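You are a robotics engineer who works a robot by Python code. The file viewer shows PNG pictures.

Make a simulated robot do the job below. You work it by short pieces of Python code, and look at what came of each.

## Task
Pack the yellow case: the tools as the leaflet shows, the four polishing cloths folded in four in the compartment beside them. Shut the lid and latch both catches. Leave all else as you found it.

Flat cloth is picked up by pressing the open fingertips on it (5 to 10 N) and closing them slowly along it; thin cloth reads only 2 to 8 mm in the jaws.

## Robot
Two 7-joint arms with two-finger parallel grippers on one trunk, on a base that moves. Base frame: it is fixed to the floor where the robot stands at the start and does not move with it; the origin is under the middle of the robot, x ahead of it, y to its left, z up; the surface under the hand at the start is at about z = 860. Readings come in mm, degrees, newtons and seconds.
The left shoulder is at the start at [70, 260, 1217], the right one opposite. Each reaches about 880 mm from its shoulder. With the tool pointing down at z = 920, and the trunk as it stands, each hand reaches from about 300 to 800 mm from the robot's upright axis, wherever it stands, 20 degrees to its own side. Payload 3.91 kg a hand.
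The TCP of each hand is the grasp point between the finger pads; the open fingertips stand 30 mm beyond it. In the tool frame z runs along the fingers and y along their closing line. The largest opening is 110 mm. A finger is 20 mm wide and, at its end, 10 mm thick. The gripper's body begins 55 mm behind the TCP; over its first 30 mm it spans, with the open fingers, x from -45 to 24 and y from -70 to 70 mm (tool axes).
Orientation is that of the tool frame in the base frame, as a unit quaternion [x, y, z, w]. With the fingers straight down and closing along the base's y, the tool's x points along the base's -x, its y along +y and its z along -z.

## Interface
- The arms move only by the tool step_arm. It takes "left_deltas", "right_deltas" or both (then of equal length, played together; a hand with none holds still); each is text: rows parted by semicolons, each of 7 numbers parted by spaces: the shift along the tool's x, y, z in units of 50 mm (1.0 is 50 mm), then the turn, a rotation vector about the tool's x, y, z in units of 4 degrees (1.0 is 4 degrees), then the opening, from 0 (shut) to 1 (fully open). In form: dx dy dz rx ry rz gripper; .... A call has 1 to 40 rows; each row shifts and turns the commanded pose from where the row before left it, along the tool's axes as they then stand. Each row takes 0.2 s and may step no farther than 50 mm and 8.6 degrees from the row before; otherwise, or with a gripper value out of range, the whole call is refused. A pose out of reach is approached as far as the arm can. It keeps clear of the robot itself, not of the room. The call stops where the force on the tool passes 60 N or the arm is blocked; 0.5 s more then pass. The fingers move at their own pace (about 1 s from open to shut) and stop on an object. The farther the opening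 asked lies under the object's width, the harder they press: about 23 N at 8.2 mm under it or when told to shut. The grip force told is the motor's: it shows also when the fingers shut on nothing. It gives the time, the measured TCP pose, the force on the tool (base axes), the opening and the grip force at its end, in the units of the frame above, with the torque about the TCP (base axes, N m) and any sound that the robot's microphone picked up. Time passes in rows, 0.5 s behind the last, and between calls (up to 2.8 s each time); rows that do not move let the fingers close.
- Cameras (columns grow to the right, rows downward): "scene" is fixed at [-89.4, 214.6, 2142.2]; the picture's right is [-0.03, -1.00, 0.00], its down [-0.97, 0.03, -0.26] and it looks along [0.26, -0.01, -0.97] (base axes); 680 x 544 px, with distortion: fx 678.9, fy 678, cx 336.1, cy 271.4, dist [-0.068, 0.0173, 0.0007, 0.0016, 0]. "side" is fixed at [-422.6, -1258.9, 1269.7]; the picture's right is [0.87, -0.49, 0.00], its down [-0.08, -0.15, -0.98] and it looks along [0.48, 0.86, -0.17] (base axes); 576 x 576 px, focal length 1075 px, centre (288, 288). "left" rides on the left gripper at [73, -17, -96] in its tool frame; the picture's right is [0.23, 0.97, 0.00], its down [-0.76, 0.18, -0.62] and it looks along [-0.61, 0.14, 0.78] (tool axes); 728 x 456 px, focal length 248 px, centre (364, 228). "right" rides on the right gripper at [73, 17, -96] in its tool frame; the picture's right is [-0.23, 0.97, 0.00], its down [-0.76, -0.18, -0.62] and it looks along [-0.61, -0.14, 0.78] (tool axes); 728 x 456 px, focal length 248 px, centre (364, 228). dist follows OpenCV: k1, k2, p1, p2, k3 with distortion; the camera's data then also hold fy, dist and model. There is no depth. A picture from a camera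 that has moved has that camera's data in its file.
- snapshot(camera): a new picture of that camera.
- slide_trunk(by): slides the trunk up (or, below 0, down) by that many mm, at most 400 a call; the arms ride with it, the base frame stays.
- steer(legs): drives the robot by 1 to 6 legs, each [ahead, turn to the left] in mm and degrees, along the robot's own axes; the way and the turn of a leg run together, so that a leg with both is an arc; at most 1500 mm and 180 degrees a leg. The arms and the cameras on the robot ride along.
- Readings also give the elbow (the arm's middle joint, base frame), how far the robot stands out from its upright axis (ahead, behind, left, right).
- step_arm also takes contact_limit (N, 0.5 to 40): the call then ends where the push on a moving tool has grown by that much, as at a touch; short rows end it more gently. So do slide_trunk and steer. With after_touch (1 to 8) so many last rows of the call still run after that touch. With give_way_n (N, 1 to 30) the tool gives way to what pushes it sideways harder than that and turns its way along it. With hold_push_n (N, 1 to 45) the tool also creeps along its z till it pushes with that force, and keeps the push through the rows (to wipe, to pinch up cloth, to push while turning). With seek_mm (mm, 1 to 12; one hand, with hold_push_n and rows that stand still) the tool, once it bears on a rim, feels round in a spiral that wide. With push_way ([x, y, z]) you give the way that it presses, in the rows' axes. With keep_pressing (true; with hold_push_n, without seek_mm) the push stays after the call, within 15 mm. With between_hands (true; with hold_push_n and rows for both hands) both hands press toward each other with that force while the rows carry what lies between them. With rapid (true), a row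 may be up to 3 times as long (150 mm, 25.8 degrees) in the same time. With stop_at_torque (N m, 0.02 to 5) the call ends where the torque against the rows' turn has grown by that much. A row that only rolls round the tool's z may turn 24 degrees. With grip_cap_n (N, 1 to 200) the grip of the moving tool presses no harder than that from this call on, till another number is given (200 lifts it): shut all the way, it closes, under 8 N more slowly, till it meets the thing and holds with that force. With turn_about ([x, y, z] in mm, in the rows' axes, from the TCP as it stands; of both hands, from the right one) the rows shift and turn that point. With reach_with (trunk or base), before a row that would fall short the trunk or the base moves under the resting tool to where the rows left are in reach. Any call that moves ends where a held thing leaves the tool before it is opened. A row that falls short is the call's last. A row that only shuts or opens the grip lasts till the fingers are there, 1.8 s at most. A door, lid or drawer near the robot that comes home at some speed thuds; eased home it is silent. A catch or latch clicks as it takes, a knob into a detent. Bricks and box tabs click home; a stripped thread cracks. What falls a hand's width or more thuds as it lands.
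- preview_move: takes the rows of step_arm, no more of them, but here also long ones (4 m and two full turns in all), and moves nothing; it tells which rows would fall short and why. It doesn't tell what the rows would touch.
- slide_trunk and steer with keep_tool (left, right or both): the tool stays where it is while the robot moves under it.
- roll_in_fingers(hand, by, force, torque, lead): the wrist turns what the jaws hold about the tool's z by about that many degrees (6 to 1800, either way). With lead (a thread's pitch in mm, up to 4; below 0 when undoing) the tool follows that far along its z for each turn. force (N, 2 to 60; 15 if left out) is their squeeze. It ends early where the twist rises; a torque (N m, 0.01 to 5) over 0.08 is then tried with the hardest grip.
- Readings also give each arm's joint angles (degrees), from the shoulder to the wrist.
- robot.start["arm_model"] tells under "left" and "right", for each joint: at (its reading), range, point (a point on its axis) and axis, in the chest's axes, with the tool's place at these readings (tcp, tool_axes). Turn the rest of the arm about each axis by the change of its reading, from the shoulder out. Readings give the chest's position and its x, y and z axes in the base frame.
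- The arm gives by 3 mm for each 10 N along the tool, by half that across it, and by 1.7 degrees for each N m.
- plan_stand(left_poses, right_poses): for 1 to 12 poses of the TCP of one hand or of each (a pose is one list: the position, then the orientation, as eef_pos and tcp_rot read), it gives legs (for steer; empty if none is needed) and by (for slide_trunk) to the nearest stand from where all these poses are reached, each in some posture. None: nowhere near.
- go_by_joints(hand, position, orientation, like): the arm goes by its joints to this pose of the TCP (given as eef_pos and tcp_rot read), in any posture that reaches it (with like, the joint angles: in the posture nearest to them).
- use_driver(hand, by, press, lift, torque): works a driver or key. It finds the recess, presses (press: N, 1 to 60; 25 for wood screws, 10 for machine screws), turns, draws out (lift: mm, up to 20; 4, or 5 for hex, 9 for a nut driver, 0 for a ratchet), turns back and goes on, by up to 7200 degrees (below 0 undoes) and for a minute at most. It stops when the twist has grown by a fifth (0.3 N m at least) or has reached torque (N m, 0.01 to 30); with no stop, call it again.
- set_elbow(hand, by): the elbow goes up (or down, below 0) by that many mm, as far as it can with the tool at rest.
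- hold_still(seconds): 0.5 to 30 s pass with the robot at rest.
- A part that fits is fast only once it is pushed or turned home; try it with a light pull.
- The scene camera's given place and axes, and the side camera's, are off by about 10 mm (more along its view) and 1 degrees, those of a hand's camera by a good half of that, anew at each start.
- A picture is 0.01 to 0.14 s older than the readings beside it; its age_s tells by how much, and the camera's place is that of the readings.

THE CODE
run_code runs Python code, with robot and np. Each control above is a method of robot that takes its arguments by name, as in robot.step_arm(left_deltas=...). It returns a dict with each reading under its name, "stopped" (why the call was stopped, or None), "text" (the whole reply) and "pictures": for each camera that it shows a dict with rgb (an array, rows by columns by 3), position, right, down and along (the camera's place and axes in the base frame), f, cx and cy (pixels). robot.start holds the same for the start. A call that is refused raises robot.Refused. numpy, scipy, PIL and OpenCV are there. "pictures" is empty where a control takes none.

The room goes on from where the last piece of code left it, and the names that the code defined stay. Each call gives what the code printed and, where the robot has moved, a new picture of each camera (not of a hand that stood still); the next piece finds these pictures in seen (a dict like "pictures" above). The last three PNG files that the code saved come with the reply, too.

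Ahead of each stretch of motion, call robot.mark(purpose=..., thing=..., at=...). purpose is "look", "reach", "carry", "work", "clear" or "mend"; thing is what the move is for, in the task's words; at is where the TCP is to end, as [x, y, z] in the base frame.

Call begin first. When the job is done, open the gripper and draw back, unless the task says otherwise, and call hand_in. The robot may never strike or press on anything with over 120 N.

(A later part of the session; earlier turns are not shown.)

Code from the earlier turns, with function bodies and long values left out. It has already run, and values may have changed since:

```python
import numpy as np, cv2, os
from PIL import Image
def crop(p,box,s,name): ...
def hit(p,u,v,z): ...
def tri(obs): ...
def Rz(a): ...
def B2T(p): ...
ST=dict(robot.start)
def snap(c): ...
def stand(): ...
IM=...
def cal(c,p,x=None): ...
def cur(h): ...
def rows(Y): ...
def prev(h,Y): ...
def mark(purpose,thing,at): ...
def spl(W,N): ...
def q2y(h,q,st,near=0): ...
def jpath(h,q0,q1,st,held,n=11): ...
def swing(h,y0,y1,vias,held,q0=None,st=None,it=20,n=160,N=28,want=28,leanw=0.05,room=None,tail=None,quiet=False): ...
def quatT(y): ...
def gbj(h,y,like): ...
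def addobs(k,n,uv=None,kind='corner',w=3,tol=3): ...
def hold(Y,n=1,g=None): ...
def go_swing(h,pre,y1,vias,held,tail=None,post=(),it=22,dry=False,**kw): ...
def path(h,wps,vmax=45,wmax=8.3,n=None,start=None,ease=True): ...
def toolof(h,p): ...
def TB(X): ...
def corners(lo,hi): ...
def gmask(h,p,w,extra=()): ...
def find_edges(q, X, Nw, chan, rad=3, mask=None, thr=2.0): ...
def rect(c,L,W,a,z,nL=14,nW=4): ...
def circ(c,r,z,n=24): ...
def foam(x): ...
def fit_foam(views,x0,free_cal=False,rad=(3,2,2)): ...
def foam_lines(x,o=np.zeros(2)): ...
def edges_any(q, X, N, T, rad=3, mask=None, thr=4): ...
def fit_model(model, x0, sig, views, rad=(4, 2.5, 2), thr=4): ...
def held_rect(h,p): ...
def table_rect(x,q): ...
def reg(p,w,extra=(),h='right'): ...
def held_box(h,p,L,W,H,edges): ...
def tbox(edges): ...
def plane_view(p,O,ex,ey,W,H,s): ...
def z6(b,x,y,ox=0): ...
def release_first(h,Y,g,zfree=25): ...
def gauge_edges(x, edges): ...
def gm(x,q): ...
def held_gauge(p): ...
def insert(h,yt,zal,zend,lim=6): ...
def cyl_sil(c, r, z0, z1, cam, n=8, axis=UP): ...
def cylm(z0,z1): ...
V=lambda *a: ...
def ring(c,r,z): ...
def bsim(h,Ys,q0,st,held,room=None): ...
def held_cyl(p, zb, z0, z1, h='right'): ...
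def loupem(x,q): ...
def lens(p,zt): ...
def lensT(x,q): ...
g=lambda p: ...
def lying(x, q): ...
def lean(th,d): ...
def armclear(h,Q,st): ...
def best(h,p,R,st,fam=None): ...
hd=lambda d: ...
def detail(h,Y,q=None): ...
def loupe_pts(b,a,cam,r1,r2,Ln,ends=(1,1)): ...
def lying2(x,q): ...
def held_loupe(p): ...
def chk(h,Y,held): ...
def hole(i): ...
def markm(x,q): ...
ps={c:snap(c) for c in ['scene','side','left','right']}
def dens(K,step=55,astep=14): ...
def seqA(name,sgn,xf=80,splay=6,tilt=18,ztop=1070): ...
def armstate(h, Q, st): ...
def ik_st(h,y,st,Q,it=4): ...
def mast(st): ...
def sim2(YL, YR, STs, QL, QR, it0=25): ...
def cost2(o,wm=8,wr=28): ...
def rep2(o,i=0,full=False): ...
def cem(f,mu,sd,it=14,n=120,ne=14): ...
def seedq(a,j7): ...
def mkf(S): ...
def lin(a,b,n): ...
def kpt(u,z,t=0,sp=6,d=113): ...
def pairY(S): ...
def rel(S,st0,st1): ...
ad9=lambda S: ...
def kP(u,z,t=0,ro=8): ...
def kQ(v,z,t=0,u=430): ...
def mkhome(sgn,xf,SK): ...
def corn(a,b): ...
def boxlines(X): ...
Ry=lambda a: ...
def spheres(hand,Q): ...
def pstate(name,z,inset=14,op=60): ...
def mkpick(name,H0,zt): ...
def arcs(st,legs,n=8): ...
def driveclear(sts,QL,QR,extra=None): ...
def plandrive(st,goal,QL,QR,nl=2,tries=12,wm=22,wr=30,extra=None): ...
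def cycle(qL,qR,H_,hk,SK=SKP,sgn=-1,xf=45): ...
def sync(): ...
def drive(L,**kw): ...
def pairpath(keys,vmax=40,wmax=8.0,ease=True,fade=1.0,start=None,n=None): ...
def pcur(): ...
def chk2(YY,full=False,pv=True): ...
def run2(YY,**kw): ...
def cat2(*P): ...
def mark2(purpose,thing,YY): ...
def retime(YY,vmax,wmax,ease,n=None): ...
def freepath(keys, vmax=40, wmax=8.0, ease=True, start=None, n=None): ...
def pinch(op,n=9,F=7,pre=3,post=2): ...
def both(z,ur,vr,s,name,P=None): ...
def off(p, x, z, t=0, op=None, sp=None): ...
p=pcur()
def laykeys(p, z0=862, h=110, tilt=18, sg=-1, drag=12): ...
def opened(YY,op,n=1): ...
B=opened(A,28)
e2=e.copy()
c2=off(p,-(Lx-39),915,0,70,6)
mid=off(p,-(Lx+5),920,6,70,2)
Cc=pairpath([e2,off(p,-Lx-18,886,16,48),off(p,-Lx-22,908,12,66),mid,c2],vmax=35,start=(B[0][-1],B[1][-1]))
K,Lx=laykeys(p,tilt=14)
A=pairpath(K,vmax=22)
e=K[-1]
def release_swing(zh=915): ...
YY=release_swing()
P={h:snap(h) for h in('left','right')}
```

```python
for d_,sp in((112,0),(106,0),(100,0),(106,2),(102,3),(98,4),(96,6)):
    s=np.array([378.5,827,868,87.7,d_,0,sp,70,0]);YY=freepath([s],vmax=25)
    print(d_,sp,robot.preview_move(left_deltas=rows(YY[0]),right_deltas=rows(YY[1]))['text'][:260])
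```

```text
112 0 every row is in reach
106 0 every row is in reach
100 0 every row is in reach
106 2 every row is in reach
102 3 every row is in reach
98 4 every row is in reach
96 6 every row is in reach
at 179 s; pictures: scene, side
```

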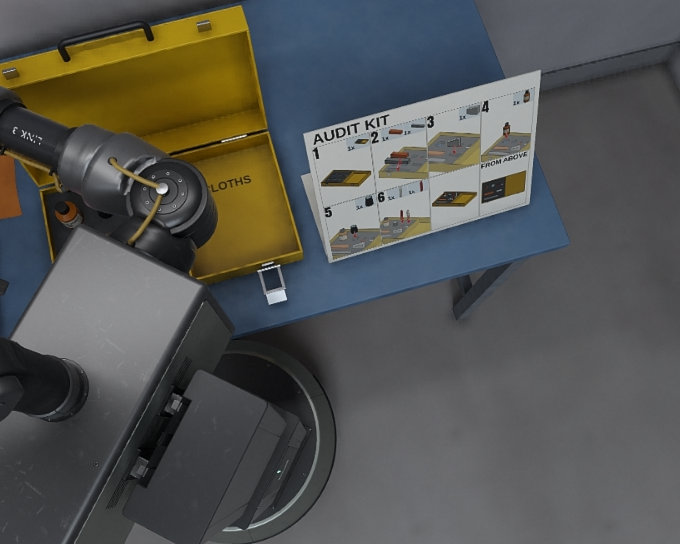

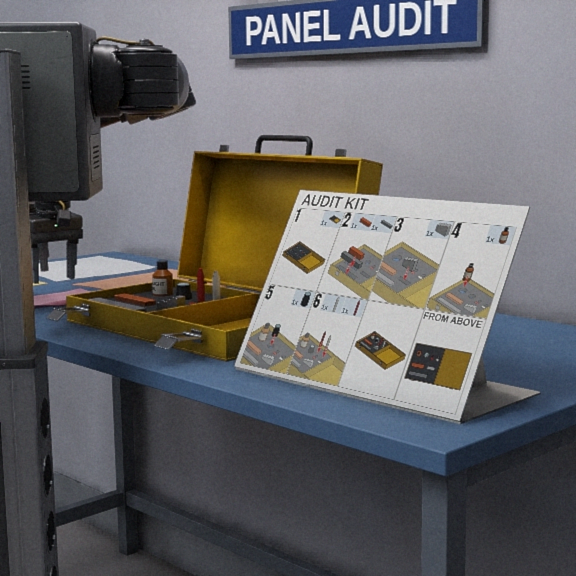

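```python
for d_,sp in((90,0),(80,0),(60,0),(30,0)):
    s=np.array([378.5,827,868,87.7,d_,0,sp,70,0]);YY=freepath([s],vmax=25)
    print(d_,sp,robot.preview_move(left_deltas=rows(YY[0]),right_deltas=rows(YY[1]))['text'][:300])
for d_,sp in((112,0),(108,2),(106,3),(102,4)):
    s=np.array([378.5,827,864,87.7,d_,0,sp,70,0]);YY=freepath([s],vmax=25);o=chk2(YY,pv=False)
p_=cal('side',IM['Sd9'][1]);crop(np.clip(IM['Sd9'][1]['rgb']*2.2,0,255).astype(np.uint8),(40,0,170,220),5,'a.png');crop(np.clip(ps['side']['rgb']*2.2,0,255).astype(np.uint8),(160,90,290,310),5,'b.png')
```

```text
90 0 every row is in reach
80 0 every row is in reach
60 0 every row is in reach
30 0 left hand would fall short: row 3 (row 3: the arm would meet the other arm; short by 12.0 mm and 1.0 degrees; another posture of the arm reaches the last pose; with reach_with the robot looks for a place from which the rows are in reach)
right hand would fall short: row 3 (row 3: the arm would meet 
4 rows
  L margin 20 (j2 @4) room 75 (table @4) body 20 maxdq 3 [  97.   -0. -126.   80.  -52.   18.   30.] [  93.   -3. -129.   78.  -51.   10.   32.]
  R margin 15 (j5 @0) room 69 (lidtop @4) body 27 maxdq 4 [  89.    5. -109.  106.  -69.  -11.  152.] [  84.    1. -113.   94.  -68.   -7.  145.]
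  arms -11 @4 mast 106
4 rows
  L margin 21 (j2 @4) room 75 (table @4) body 22 maxdq 2 [  97.   -0. -126.   80.  -52.   18.   30.] [  92.   -2. -129.   78.  -51.   12.   31.]
  R margin 15 (j5 @0) room 65 (lidtop @4) body 29 maxdq 3 [  89.    5. -109.  106.  -69.  -11.  152.] [  84.    2. -113.   96.  -67.  -10.  145.]
  arms 2 @4 mast 106
4 rows
  L margin 21 (j2 @4) room 75 (table @4) body 22 maxdq 2 [  97.   -0. -126.   80.  -52.   18.   30.] [  92.   -2. -129.   77.  -50.   13.   30.]
  R margin 15 (j5 @0) room 63 (lidtop @4) body 29 maxdq 3 [  89.    5. -109.  106.  -69.  -11.  152.] [  84.    3. -113.   97.  -66.  -11.  146.]
  arms 8 @4 mast 106
4 rows
  L margin 21 (j2 @4) room 75 (table @4) body 23 maxdq 2 [  97.   -0. -126.   80.  -52.   18.   30.] [  92.   -2. -129.   77.  -50.   13.   30.]
  R margin 15 (j5 @0) room 62 (lidtop @4) body 30 maxdq 3 [  89.    5. -109.  106.  -69.  -11.  152.] [  84.    3. -113.   97.  -66.  -12.  146.]
  arms 12 @4 mast 106
at 179 s; pictures: scene, side, a.png, b.png
```

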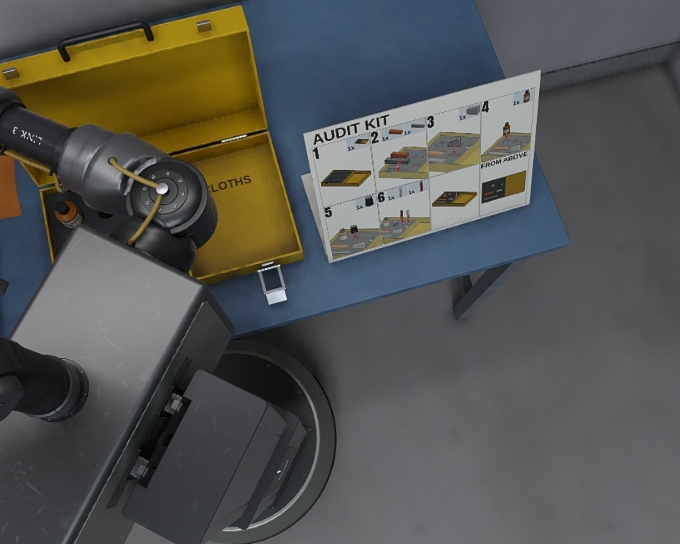

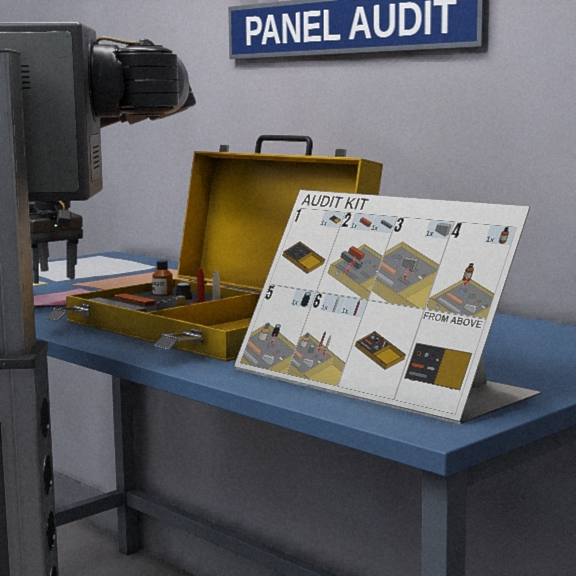

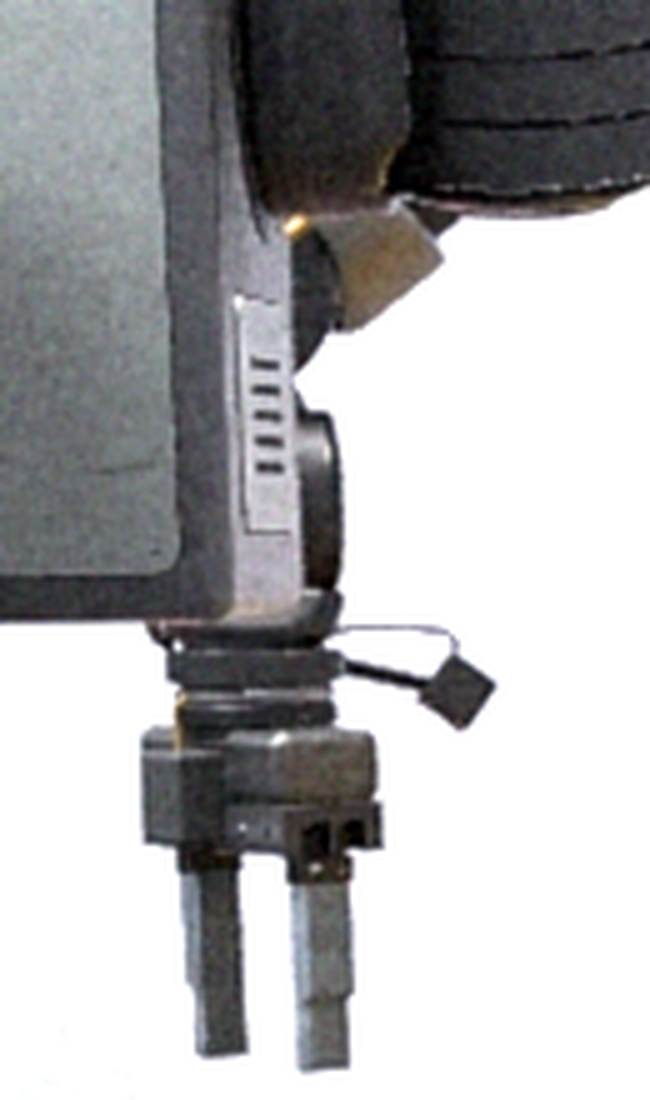

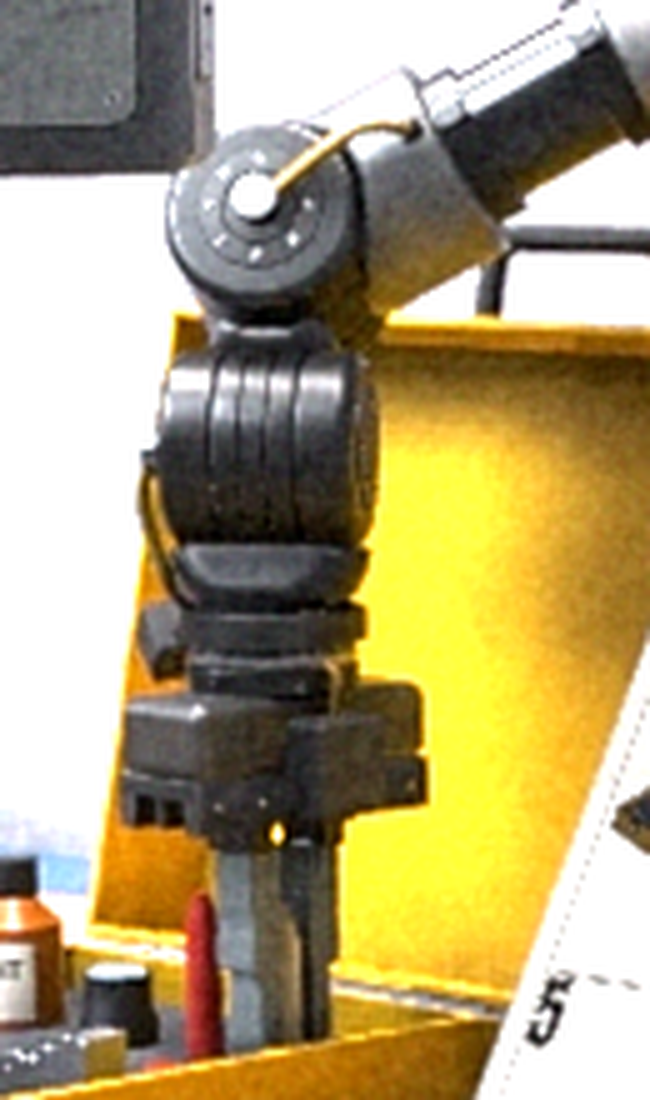

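```python
s=np.array([378.5,827.5,868,87.7,104,0,2.7,70,-1]);YY=freepath([s],vmax=25);o=chk2(YY,pv=False)
mark2('reach','pink cloth',YY);r=run2(YY)
mark('work','pink cloth',YY[1][-1]-[0,0,4,0,0,0,0]);r=pinch(70)
P={h:snap(h) for h in('left','right')};both(863,(220,540),(730,930),2.8,'a.png',P)
Image.fromarray(np.hstack([np.array(Image.fromarray(g(P[h])).crop((310,140,440,270)).resize((780,780),Image.LANCZOS)) for h in('left','right')])).save('b.png')
```

```text
3 rows
  L margin 21 (j2 @3) room 79 (table @3) body 21 maxdq 3 [  97.   -0. -126.   80.  -52.   18.   30.] [  93.   -2. -129.   78.  -51.   11.   31.]
  R margin 15 (j5 @0) room 64 (lidtop @3) body 30 maxdq 4 [  89.    5. -109.  106.  -69.  -11.  152.] [  85.    3. -112.   98.  -66.  -11.  146.]
  arms 3 @3 mast 106
t=181.1 stop=None
 left T[379.9 880.1 898.3] F[-0.4 -0.6 -0.1] w69.6 g0.1 q[  87    1 -117   76  -62    5   25] el[ 174.  943. 1268.]
 right T[376.7 773.7 897.9] F[-0.1  0.1  0.3] w69.6 g0.1 q[  85    3 -113   98  -66  -11  146] el[ 548.  628. 1256.] chest [  69.  446. 1299.] {"left joints allow a turn about the tool's z of": [20.0, -160.0], "right joints allow a turn about the tool's z of": [20.0, -330.0]}
 pair [378.4 827.4 868.1  88.2 103.4   0.1   2.9  70.   -1. ]
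t=189.4 stop=None
 left T[380.5 878.8 892.9] F[-0.2 -2.8  6.9] w4.8 g14.3 q[  87    1 -117   76  -62    5   24] el[ 175.  942. 1263.]
 right T[376.  774.8 892.6] F[0.5 1.9 6.8] w3.9 g7.5 q[  84    2 -113   97  -65  -12  146] el[ 547.  628. 1251.] chest [  69.  445. 1299.] {'left_mean force': [0.24, -2.04, 6.38], 'right_mean force': [0.07, 1.5, 6.4], "left joints allow a turn about the tool's z of": [10.0, -160.0], "right joints allow a turn about the tool's z of": [20.0, -330.0]}
 pair [378.3 827.3 862.8  87.5 100.9   0.1   3.1   0.   -1. ]
at 189 s; pictures: scene, right, left, side, a.png, b.png
```

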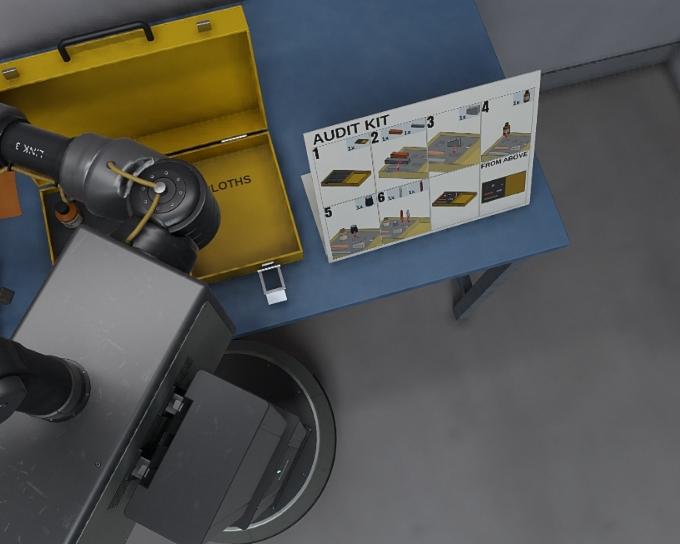

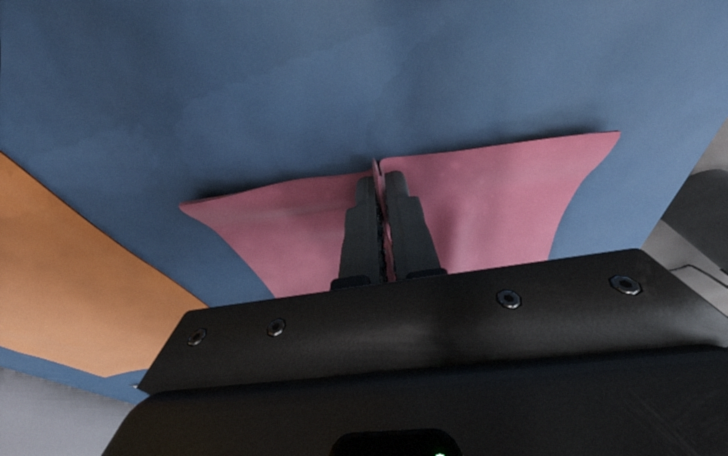

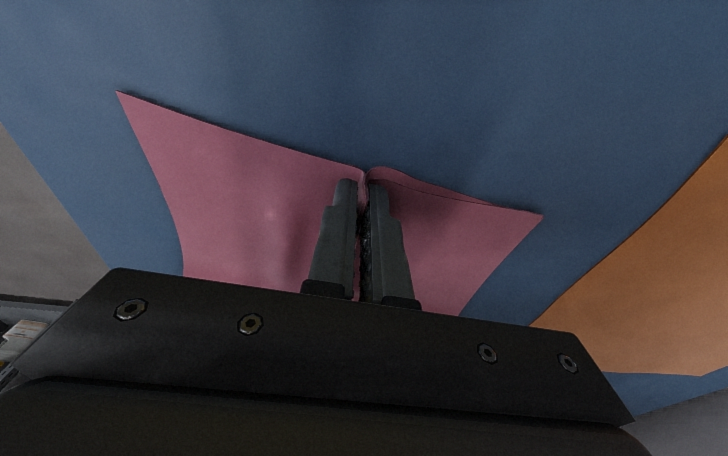

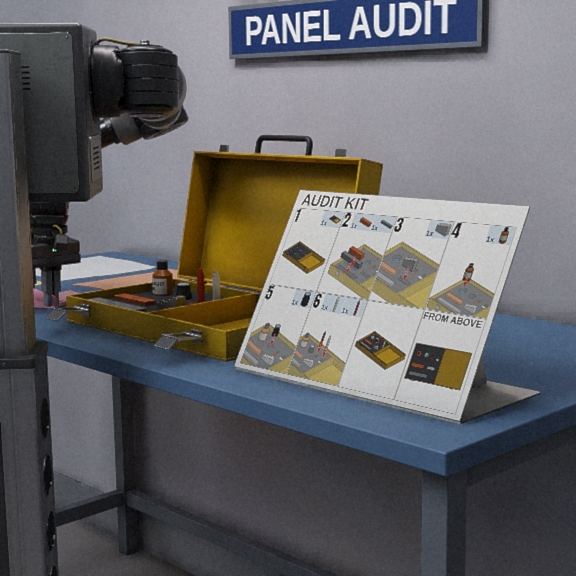

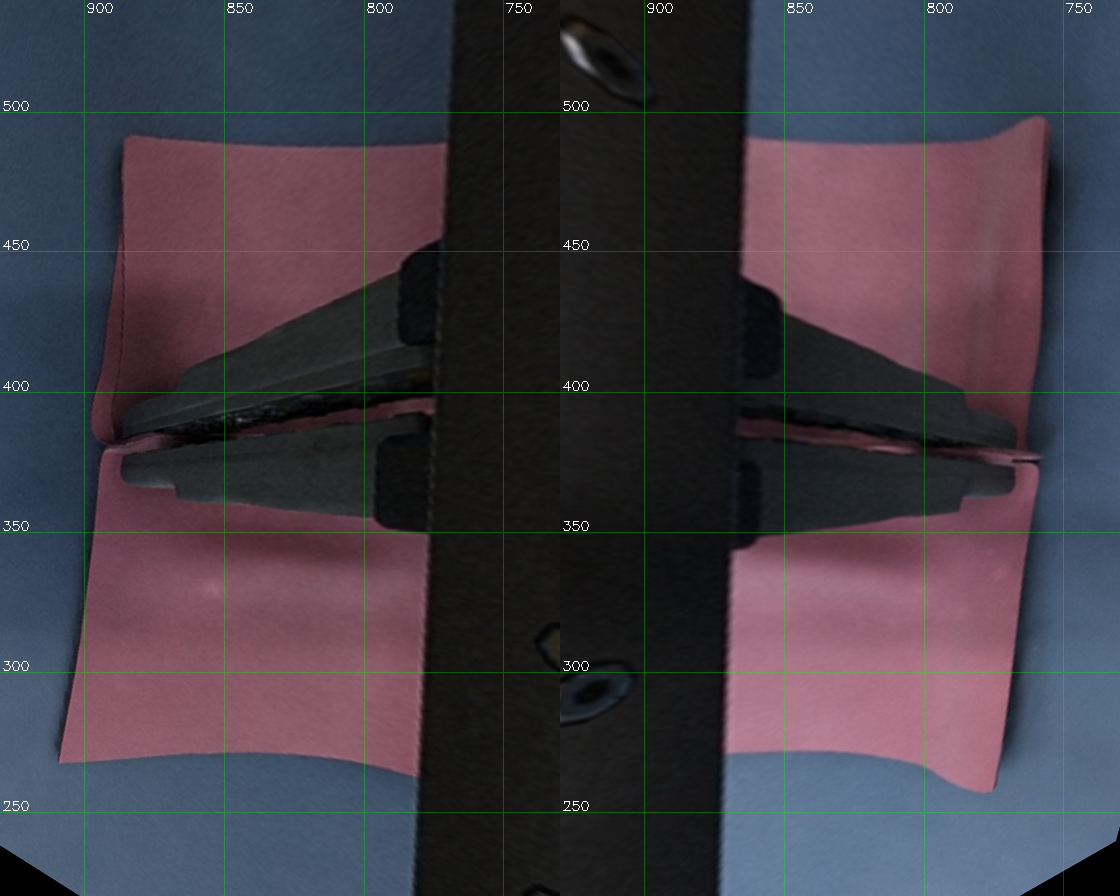

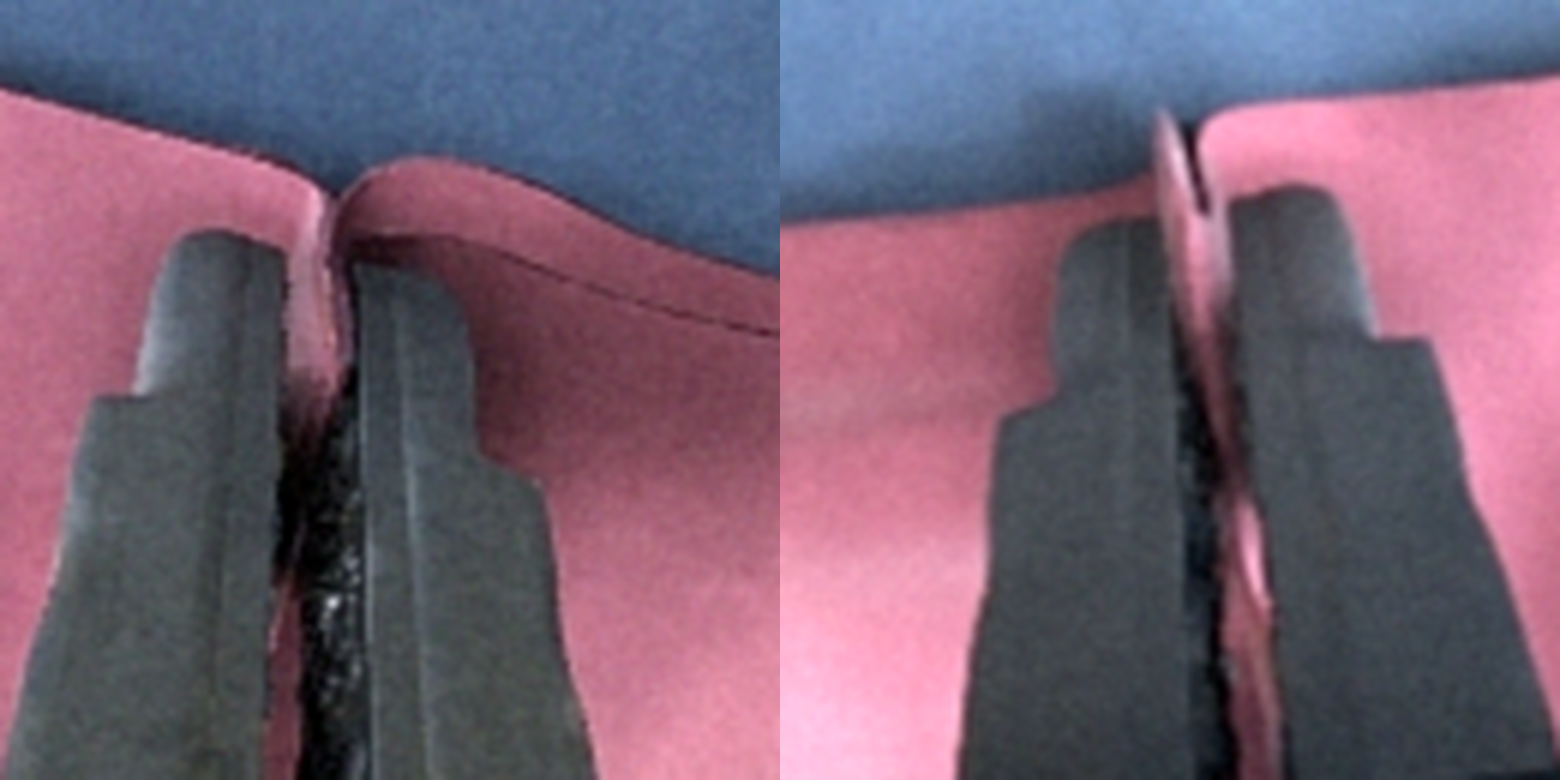

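```python
def kP(u,z,t=0,ro=6,d=103,sp=4.5,op=0): return np.array([u,290+(u-459)*0.024,z,91.4,d,t,sp,op,ro])
def simseq(segs,full=False,q=None):
    # segs: list of (YY,stand) or ('drive',stands)
    YL=[];YR=[];SS=[];last=None
    for a,b in segs:
        if isinstance(a,str):
            for s_ in b[1:]:
                for Yl,y in zip((YL,YR),last):
                    dh=s_[2]-b[0][2];y2=y.copy();y2[:2]=s_[:2]+(Rz(dh)@np.r_[y[:2]-b[0][:2],0])[:2];y2[3]+=dh;y2[4:6]=(Rz(dh)@np.r_[y[4:6],0])[:2];Yl.append(y2)
                SS.append(s_)
        else: YL+=list(a[0]);YR+=list(a[1]);SS+=[b]*len(a[0]);last=(a[0][-1],a[1][-1])
    q=q or(ST['left_joint angles'],ST['right_joint angles'])
    o=sim2(np.array(YL),np.array(YR),np.array(SS,float)[None],np.array([q[0]]),np.array([q[1]]),it0=4);rep2(o,full=full);return o,(YL[-1],YR[-1])
def liftplan(hk=-8,z=1085,u=485):
    p=pcur();H_=np.array(stand());K_=H_.copy();K_[2]=hk;hov=rel(kP(u,z,d=p[4]+1),K_,H_)
    a=off(p,0,925,sp=3.5);a[4]+=1;b=off(p,0,985,sp=4.5);b[4]+=1;b[3]+=6;b[:2]+=0.08*(hov[:2]-p[:2])
    return pairpath([p,a,b,hov],vmax=30),H_,K_
A,H_,K_=liftplan();T=arcs(H_,[[0,K_[2]-H_[2]]],8)
print(pairY(rel(kP(485,1085),K_,H_)))
o,ys=simseq([(A,H_),('drive',T)])
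k0=kP(485,1085);k1=kP(556,992);K,Lx=laykeys(k1,z0=866,tilt=12,drag=8);print(np.round(K))
Bp=pairpath([k0,kP(535,1040)]+K,vmax=22,start=ys)
o,_=simseq([(A,H_),('drive',T),(Bp,K_)],full=True)
print(robot.preview_move(left_deltas=rows(A[0]),right_deltas=rows(A[1]))['text'])
```

```text
[array([ 372.06447348,  744.94946344, 1114.49764723,  -30.67820251,    9.03048761,   -5.35726549,    0.        ]), array([ 464.67578543,  690.00853373, 1114.98971975,  149.32179749,    1.29006966,   -0.76532364,    0.        ])]
  L margin 5 (j5 @14) room 67 (lidtop @19) body 26 maxdq 12 [  87.    1. -117.   75.  -62.    5.   24.] [102.   2. -88. 108. -79.   7. 117.]
  R margin 8 (j5 @13) room 37 (lidtop @18) body 29 maxdq 8 [  85.    2. -113.   97.  -65.  -11.  146.] [ 113.   21. -104.  120.  -76.   15.   89.]
  arms 10 @0 mast 106
[[556. 292. 992.  91. 103.   0.   4.   0.   6.]
 [528. 292. 970.  91. 103.   2.   4.   0.   6.]
 [480. 290. 930.  91. 103.   6.   4.   0.   6.]
 [438. 289. 892.  91. 103.  11.   4.   0.   6.]
 [416. 289. 876.  91. 103.  12.   4.   0.   6.]]
  L margin 5 (j5 @14) room 21 (lidtop @27) body 4 maxdq 12 [  87.    1. -117.   75.  -62.    5.   24.] [  80.  -10. -111.  112.  -76.  -32.  130.]
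  R margin 8 (j5 @13) room 11 (leaflet @35) body 29 maxdq 8 [  85.    2. -113.   97.  -65.  -11.  146.] [  87.   15. -122.  131.  -71.  -35.  104.]
  arms 8 @38 mast 106
0 [  87.    1. -117.   75.  -62.    5.   24.] 22 74 26 | [  85.    2. -113.   97.  -65.  -11.  146.] 18 63 29 | 9
1 [  88.    1. -116.   77.  -63.    6.   25.] 20 88 27 | [  86.    3. -112.   98.  -66.  -11.  147.] 17 69 30 | 10
2 [  91.    2. -114.   79.  -65.    7.   26.] 18 116 28 | [  89.    3. -110.  102.  -68.   -9.  149.] 15 83 31 | 12
3 [  94.    3. -113.   82.  -67.    9.   27.] 17 145 29 | [  92.    4. -108.  104.  -70.   -6.  151.] 14 98 32 | 14
4 [  96.    4. -111.   84.  -69.   11.   31.] 15 173 31 | [  95.    6. -106.  108.  -71.   -4.  151.] 13 113 35 | 16
5 [  98.    4. -108.   86.  -71.   12.   37.] 12 200 32 | [  98.    8. -105.  111.  -72.   -2.  148.] 12 125 38 | 18
6 [ 100.    5. -105.   89.  -73.   13.   45.] 10 225 32 | [ 101.   10. -103.  113.  -72.    2.  142.] 11 138 42 | 18
7 [ 101.    5. -101.   92.  -75.   14.   55.] 8 247 33 | [ 104.   13. -103.  115.  -73.    5.  134.] 11 152 46 | 18
8 [102.   6. -98.  95. -77.  14.  66.] 7 262 33 | [ 106.   15. -102.  116.  -73.    9.  126.] 10 163 50 | 18
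9 [102.   6. -96.  98. -77.  13.  77.] 6 259 32 | [ 108.   17. -102.  117.  -74.   11.  117.] 10 155 52 | 18
10 [102.   5. -93. 101. -78.  12.  88.] 6 257 32 | [ 110.   18. -103.  118.  -74.   13.  109.] 9 138 55 | 18
11 [102.   4. -91. 104. -78.  10. 100.] 5 254 30 | [ 111.   20. -103.  119.  -75.   15.  101.] 9 124 57 | 18
12 [102.   3. -89. 107. -79.   8. 111.] 5 250 28 | [ 112.   21. -104.  120.  -76.   15.   93.] 8 111 58 | 18
13 [102.   2. -88. 108. -79.   7. 117.] 5 248 26 | [ 113.   21. -104.  120.  -76.   15.   89.] 8 105 59 | 18
14 [102.   2. -88. 108. -79.   7. 117.] 5 192 26 | [ 113.   21. -104.  120.  -76.   15.   89.] 8 89 59 | 18
15 [102.   2. -88. 108. -79.   7. 117.] 5 142 26 | [ 113.   21. -104.  120.  -76.   15.   89.] 8 64 59 | 18
16 [102.   2. -88. 108. -79.   7. 117.] 5 105 26 | [ 113.   21. -104.  120.  -76.   15.   89.] 8 47 59 | 18
17 [102.   2. -88. 108. -79.   7. 117.] 5 85 26 | [ 113.   21. -104.  120.  -76.   15.   89.] 8 38 59 | 18
18 [102.   2. -88. 108. -79.   7. 117.] 5 72 26 | [ 113.   21. -104.  120.  -76.   15.   89.] 8 37 59 | 18
19 [102.   2. -88. 108. -79.   7. 117.] 5 67 26 | [ 113.   21. -104.  120.  -76.   15.   89.] 8 43 59 | 18
20 [102.   2. -88. 108. -79.   7. 117.] 5 69 26 | [ 113.   21. -104.  120.  -76.   15.   89.] 8 56 59 | 18
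21 [102.   2. -88. 108. -79.   7. 117.] 5 78 26 | [ 113.   21. -104.  120.  -76.   15.   89.] 8 78 59 | 18
22 [102.   2. -88. 108. -79.   7. 117.] 5 78 26 | [ 113.   21. -104.  120.  -76.   15.   89.] 8 78 59 | 18
23 [101.   2. -89. 106. -78.   7. 115.] 5 68 27 | [ 112.   21. -105.  118.  -76.   15.   87.] 8 68 59 | 18
24 [100.   3. -91. 103. -77.   6. 111.] 6 49 28 | [ 110.   20. -106.  114.  -75.   14.   84.] 8 49 57 | 18
25 [ 99.   3. -92. 100. -76.   5. 108.] 7 33 29 | [ 109.   19. -108.  110.  -75.   12.   81.] 9 33 56 | 18
26 [ 97.   3. -94.  97. -75.   4. 104.] 8 23 29 | [ 107.   18. -109.  107.  -74.   11.   78.] 10 23 55 | 18
27 [ 95.   3. -96.  95. -74.   3. 102.] 10 21 29 | [ 105.   17. -110.  104.  -73.   10.   76.] 11 21 54 | 18
28 [ 93.   3. -97.  93. -73.   2.  99.] 11 28 29 | [ 103.   16. -112.  101.  -72.    8.   75.] 12 29 53 | 18
29 [ 92.   3. -98.  94. -72.  -1. 100.] 12 46 29 | [ 101.   17. -112.  103.  -71.    5.   76.] 13 47 54 | 18
30 [ 91.   2. -99.  98. -72.  -5. 104.] 12 66 28 | [ 100.   18. -112.  108.  -70.    1.   79.] 13 37 56 | 18
31 [ 89.   2. -99. 101. -72.  -8. 107.] 12 82 27 | [  99.   18. -113.  112.  -69.   -3.   83.] 14 28 57 | 18
32 [  88.    1. -101.  103.  -72.  -12.  110.] 12 79 25 | [  97.   19. -114.  116.  -69.   -7.   86.] 14 22 58 | 19
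33 [  87.   -1. -102.  106.  -72.  -16.  114.] 12 68 22 | [  96.   19. -115.  119.  -69.  -12.   89.] 15 16 59 | 19
34 [  85.   -2. -104.  108.  -72.  -20.  117.] 11 59 19 | [  94.   19. -116.  122.  -69.  -17.   92.] 15 12 59 | 19
35 [  84.   -4. -106.  109.  -73.  -24.  121.] 10 53 15 | [  92.   18. -118.  125.  -69.  -23.   95.] 15 11 58 | 19
36 [  82.   -7. -108.  110.  -74.  -28.  124.] 9 43 11 | [  90.   17. -119.  128.  -69.  -28.   99.] 14 11 56 | 18
37 [  81.   -9. -110.  111.  -75.  -31.  128.] 8 30 6 | [  88.   16. -121.  130.  -70.  -33.  103.] 13 12 54 | 11
38 [  80.  -10. -111.  112.  -76.  -32.  130.] 8 24 4 | [  87.   15. -122.  131.  -71.  -35.  104.] 13 14 53 | 7
every row is in reach
at 189 s; pictures: scene, side
```

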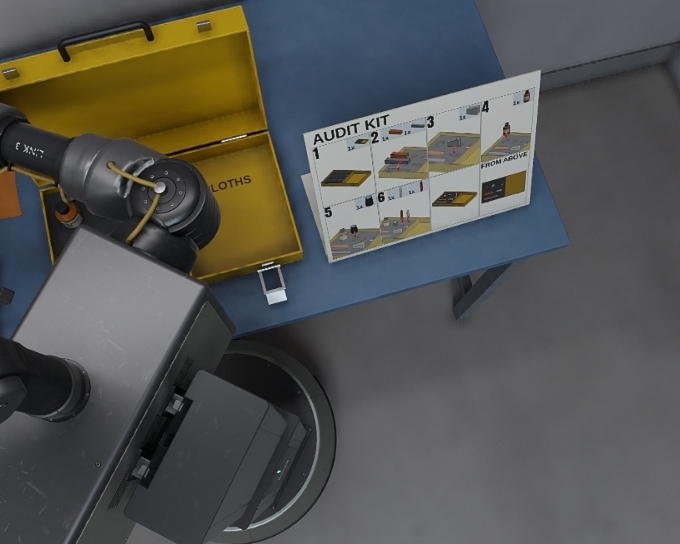

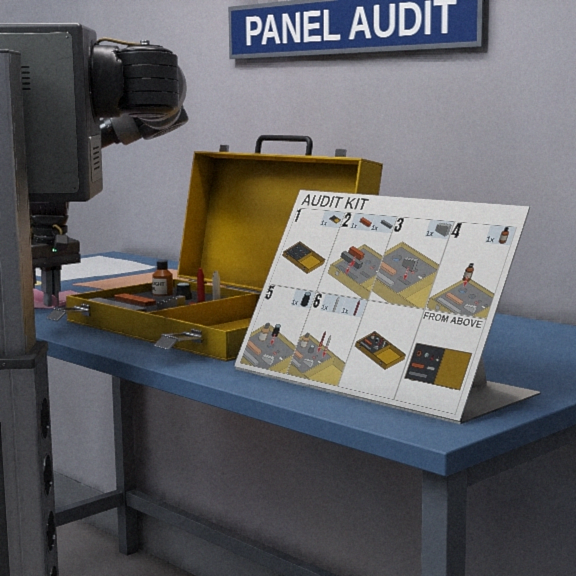

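```python
A,H_,K_=liftplan(z=1092)
mark2('carry','pink cloth',A);r=run2(A)
```

```text
t=192.8 stop=None
 left T[ 372.5  744.2 1116.9] F[ 1.3 -1.3 -0.5] w3.9 g23.4 q[109   2 -97 109 -68  10 119] el[ 163.  930. 1417.]
 right T[ 464.5  690.4 1118.8] F[-1.7  1.1  0.3] w3.6 g8.1 q[ 118   20 -112  121  -68   17   90] el[ 602.  517. 1463.] chest [  69.  447. 1299.] {"left joints allow a turn about the tool's z of": [170.0, -50.0], "right joints allow a turn about the tool's z of": [80.0, -260.0]}
 pair [ 421.1  715.8 1088.1  149.7  101.8    0.     4.6    0.     5.9]
at 193 s; pictures: scene, right, left, side
```

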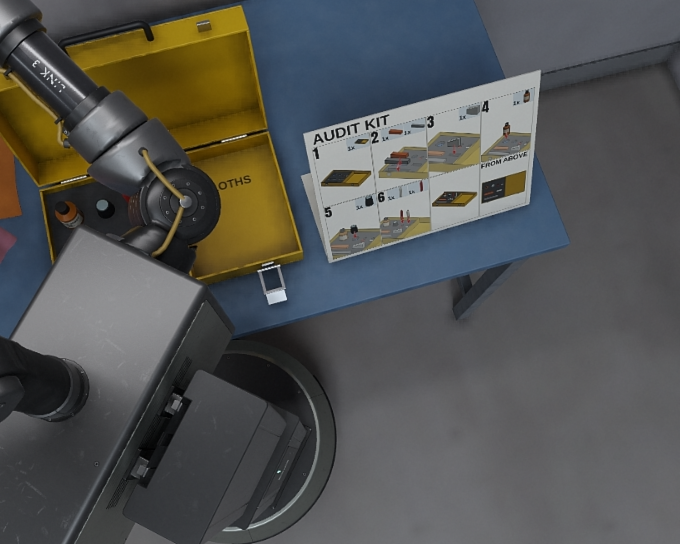

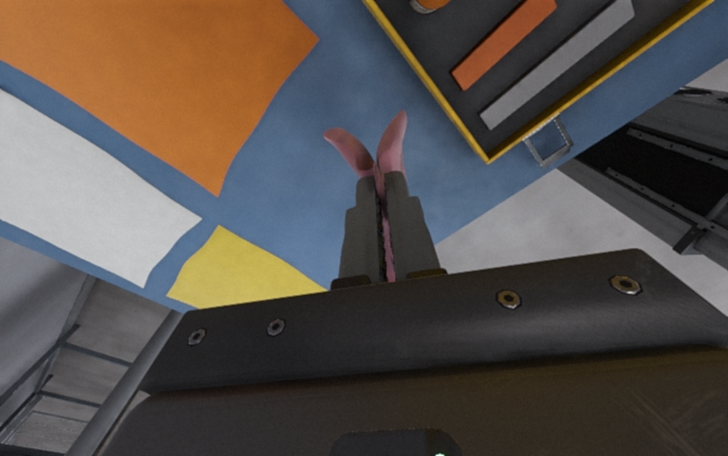

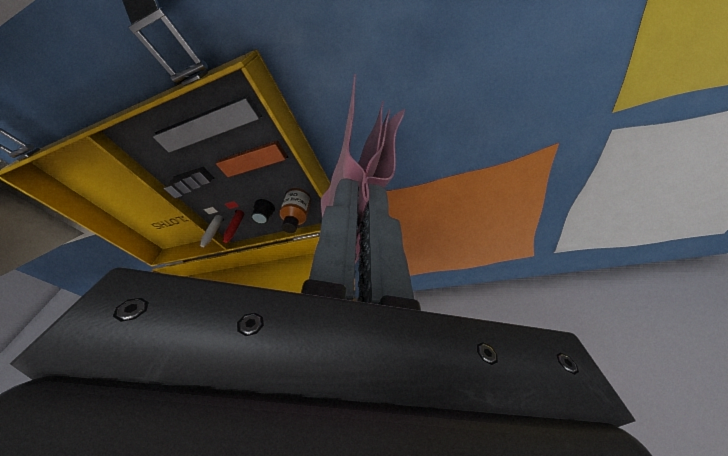

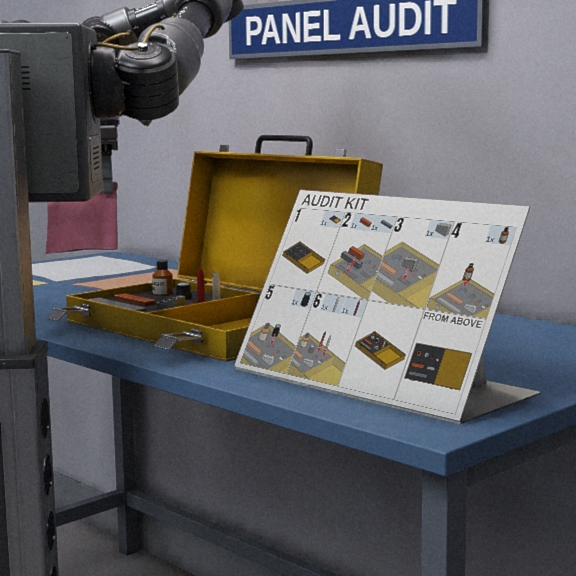

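```python
mark('carry','pink cloth',[485,238,1120]);r=drive([[0,-8-stand()[2]]]);print(pcur().round(1))
```

```text
t=195.9 stop=None
 left T[ 482.8  347.6 1116.6] F[-0.4 -1.  -0.1] w3.9 g23.0 q[109   2 -97 109 -68  10 119] el[ 530.  624. 1416.]
 right T[ 485.8  241.2 1118. ] F[-0.3  1.4  0.3] w3.6 g7.8 q[ 118   20 -112  121  -68   17   90] el[ 412.   33. 1462.] chest [  70.  447. 1299.] 
stand [  69.7  447.1   -8.1 1299.2]
[ 484.4  291.3 1087.6   91.5  101.8    0.     4.4    0.     6. ]
at 196 s; pictures: scene, right, left, side
```

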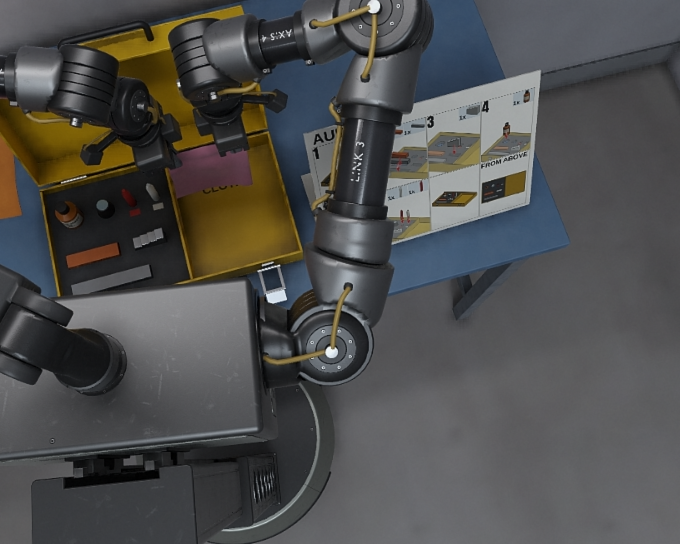

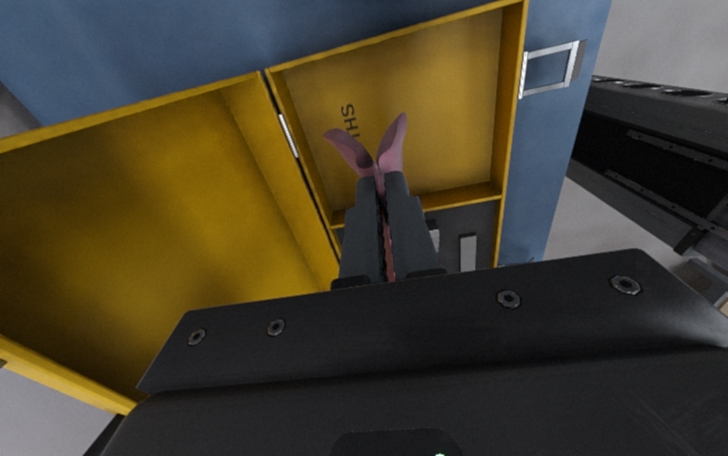

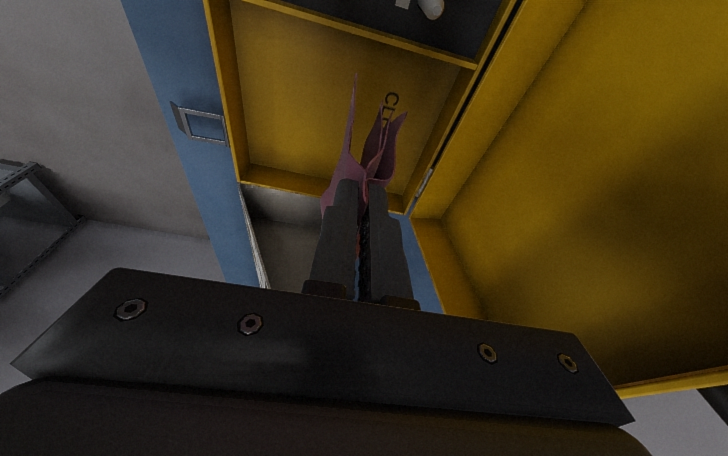

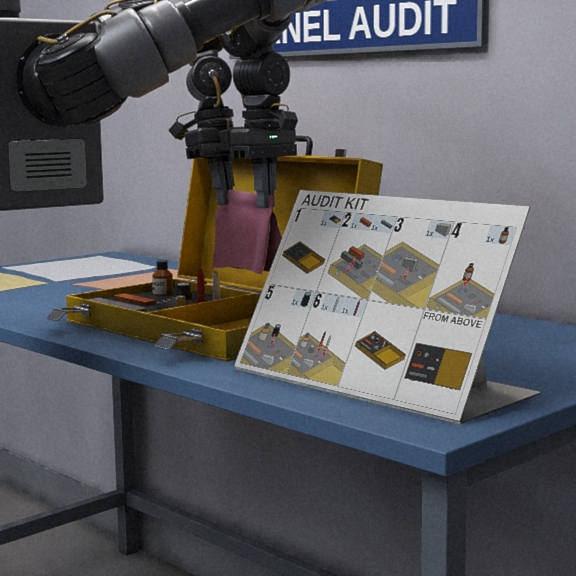

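```python
Pc={c:cal(c,seen[c]) for c in seen}
print('near L',B2T(tri([(Pc['left'],355,75),(Pc['scene'],177,197),(Pc['side'],214,266)])[0]),tri([(Pc['left'],355,75),(Pc['scene'],177,197),(Pc['side'],214,266)])[1])
print('near R',B2T(tri([(Pc['right'],404,112),(Pc['scene'],251,184),(Pc['side'],262,272)])[0]))
for z in(975,985): print(z,B2T(hit(Pc['right'],324,135,z)).round(),B2T(hit(Pc['left'],406,111,z)).round(),B2T(hit(Pc['left'],382,107,z)).round())
crop(seen['scene'],(140,110,310,290),6,'a.png');crop(g(seen['side']),(190,170,300,300),8,'b.png');crop(g(seen['left']),(300,60,440,230),6,'c.png')
```

```text
near L [467.49860899 365.86974539 981.6       ] [1.9 1.3 2.1]
near R [459.0731365  227.49781394 985.9       ]
975 [535. 234. 975.] [516. 350. 975.] [495. 348. 975.]
985 [533. 231. 985.] [514. 354. 985.] [494. 352. 985.]
at 196 s; pictures: a.png, b.png, c.png
```

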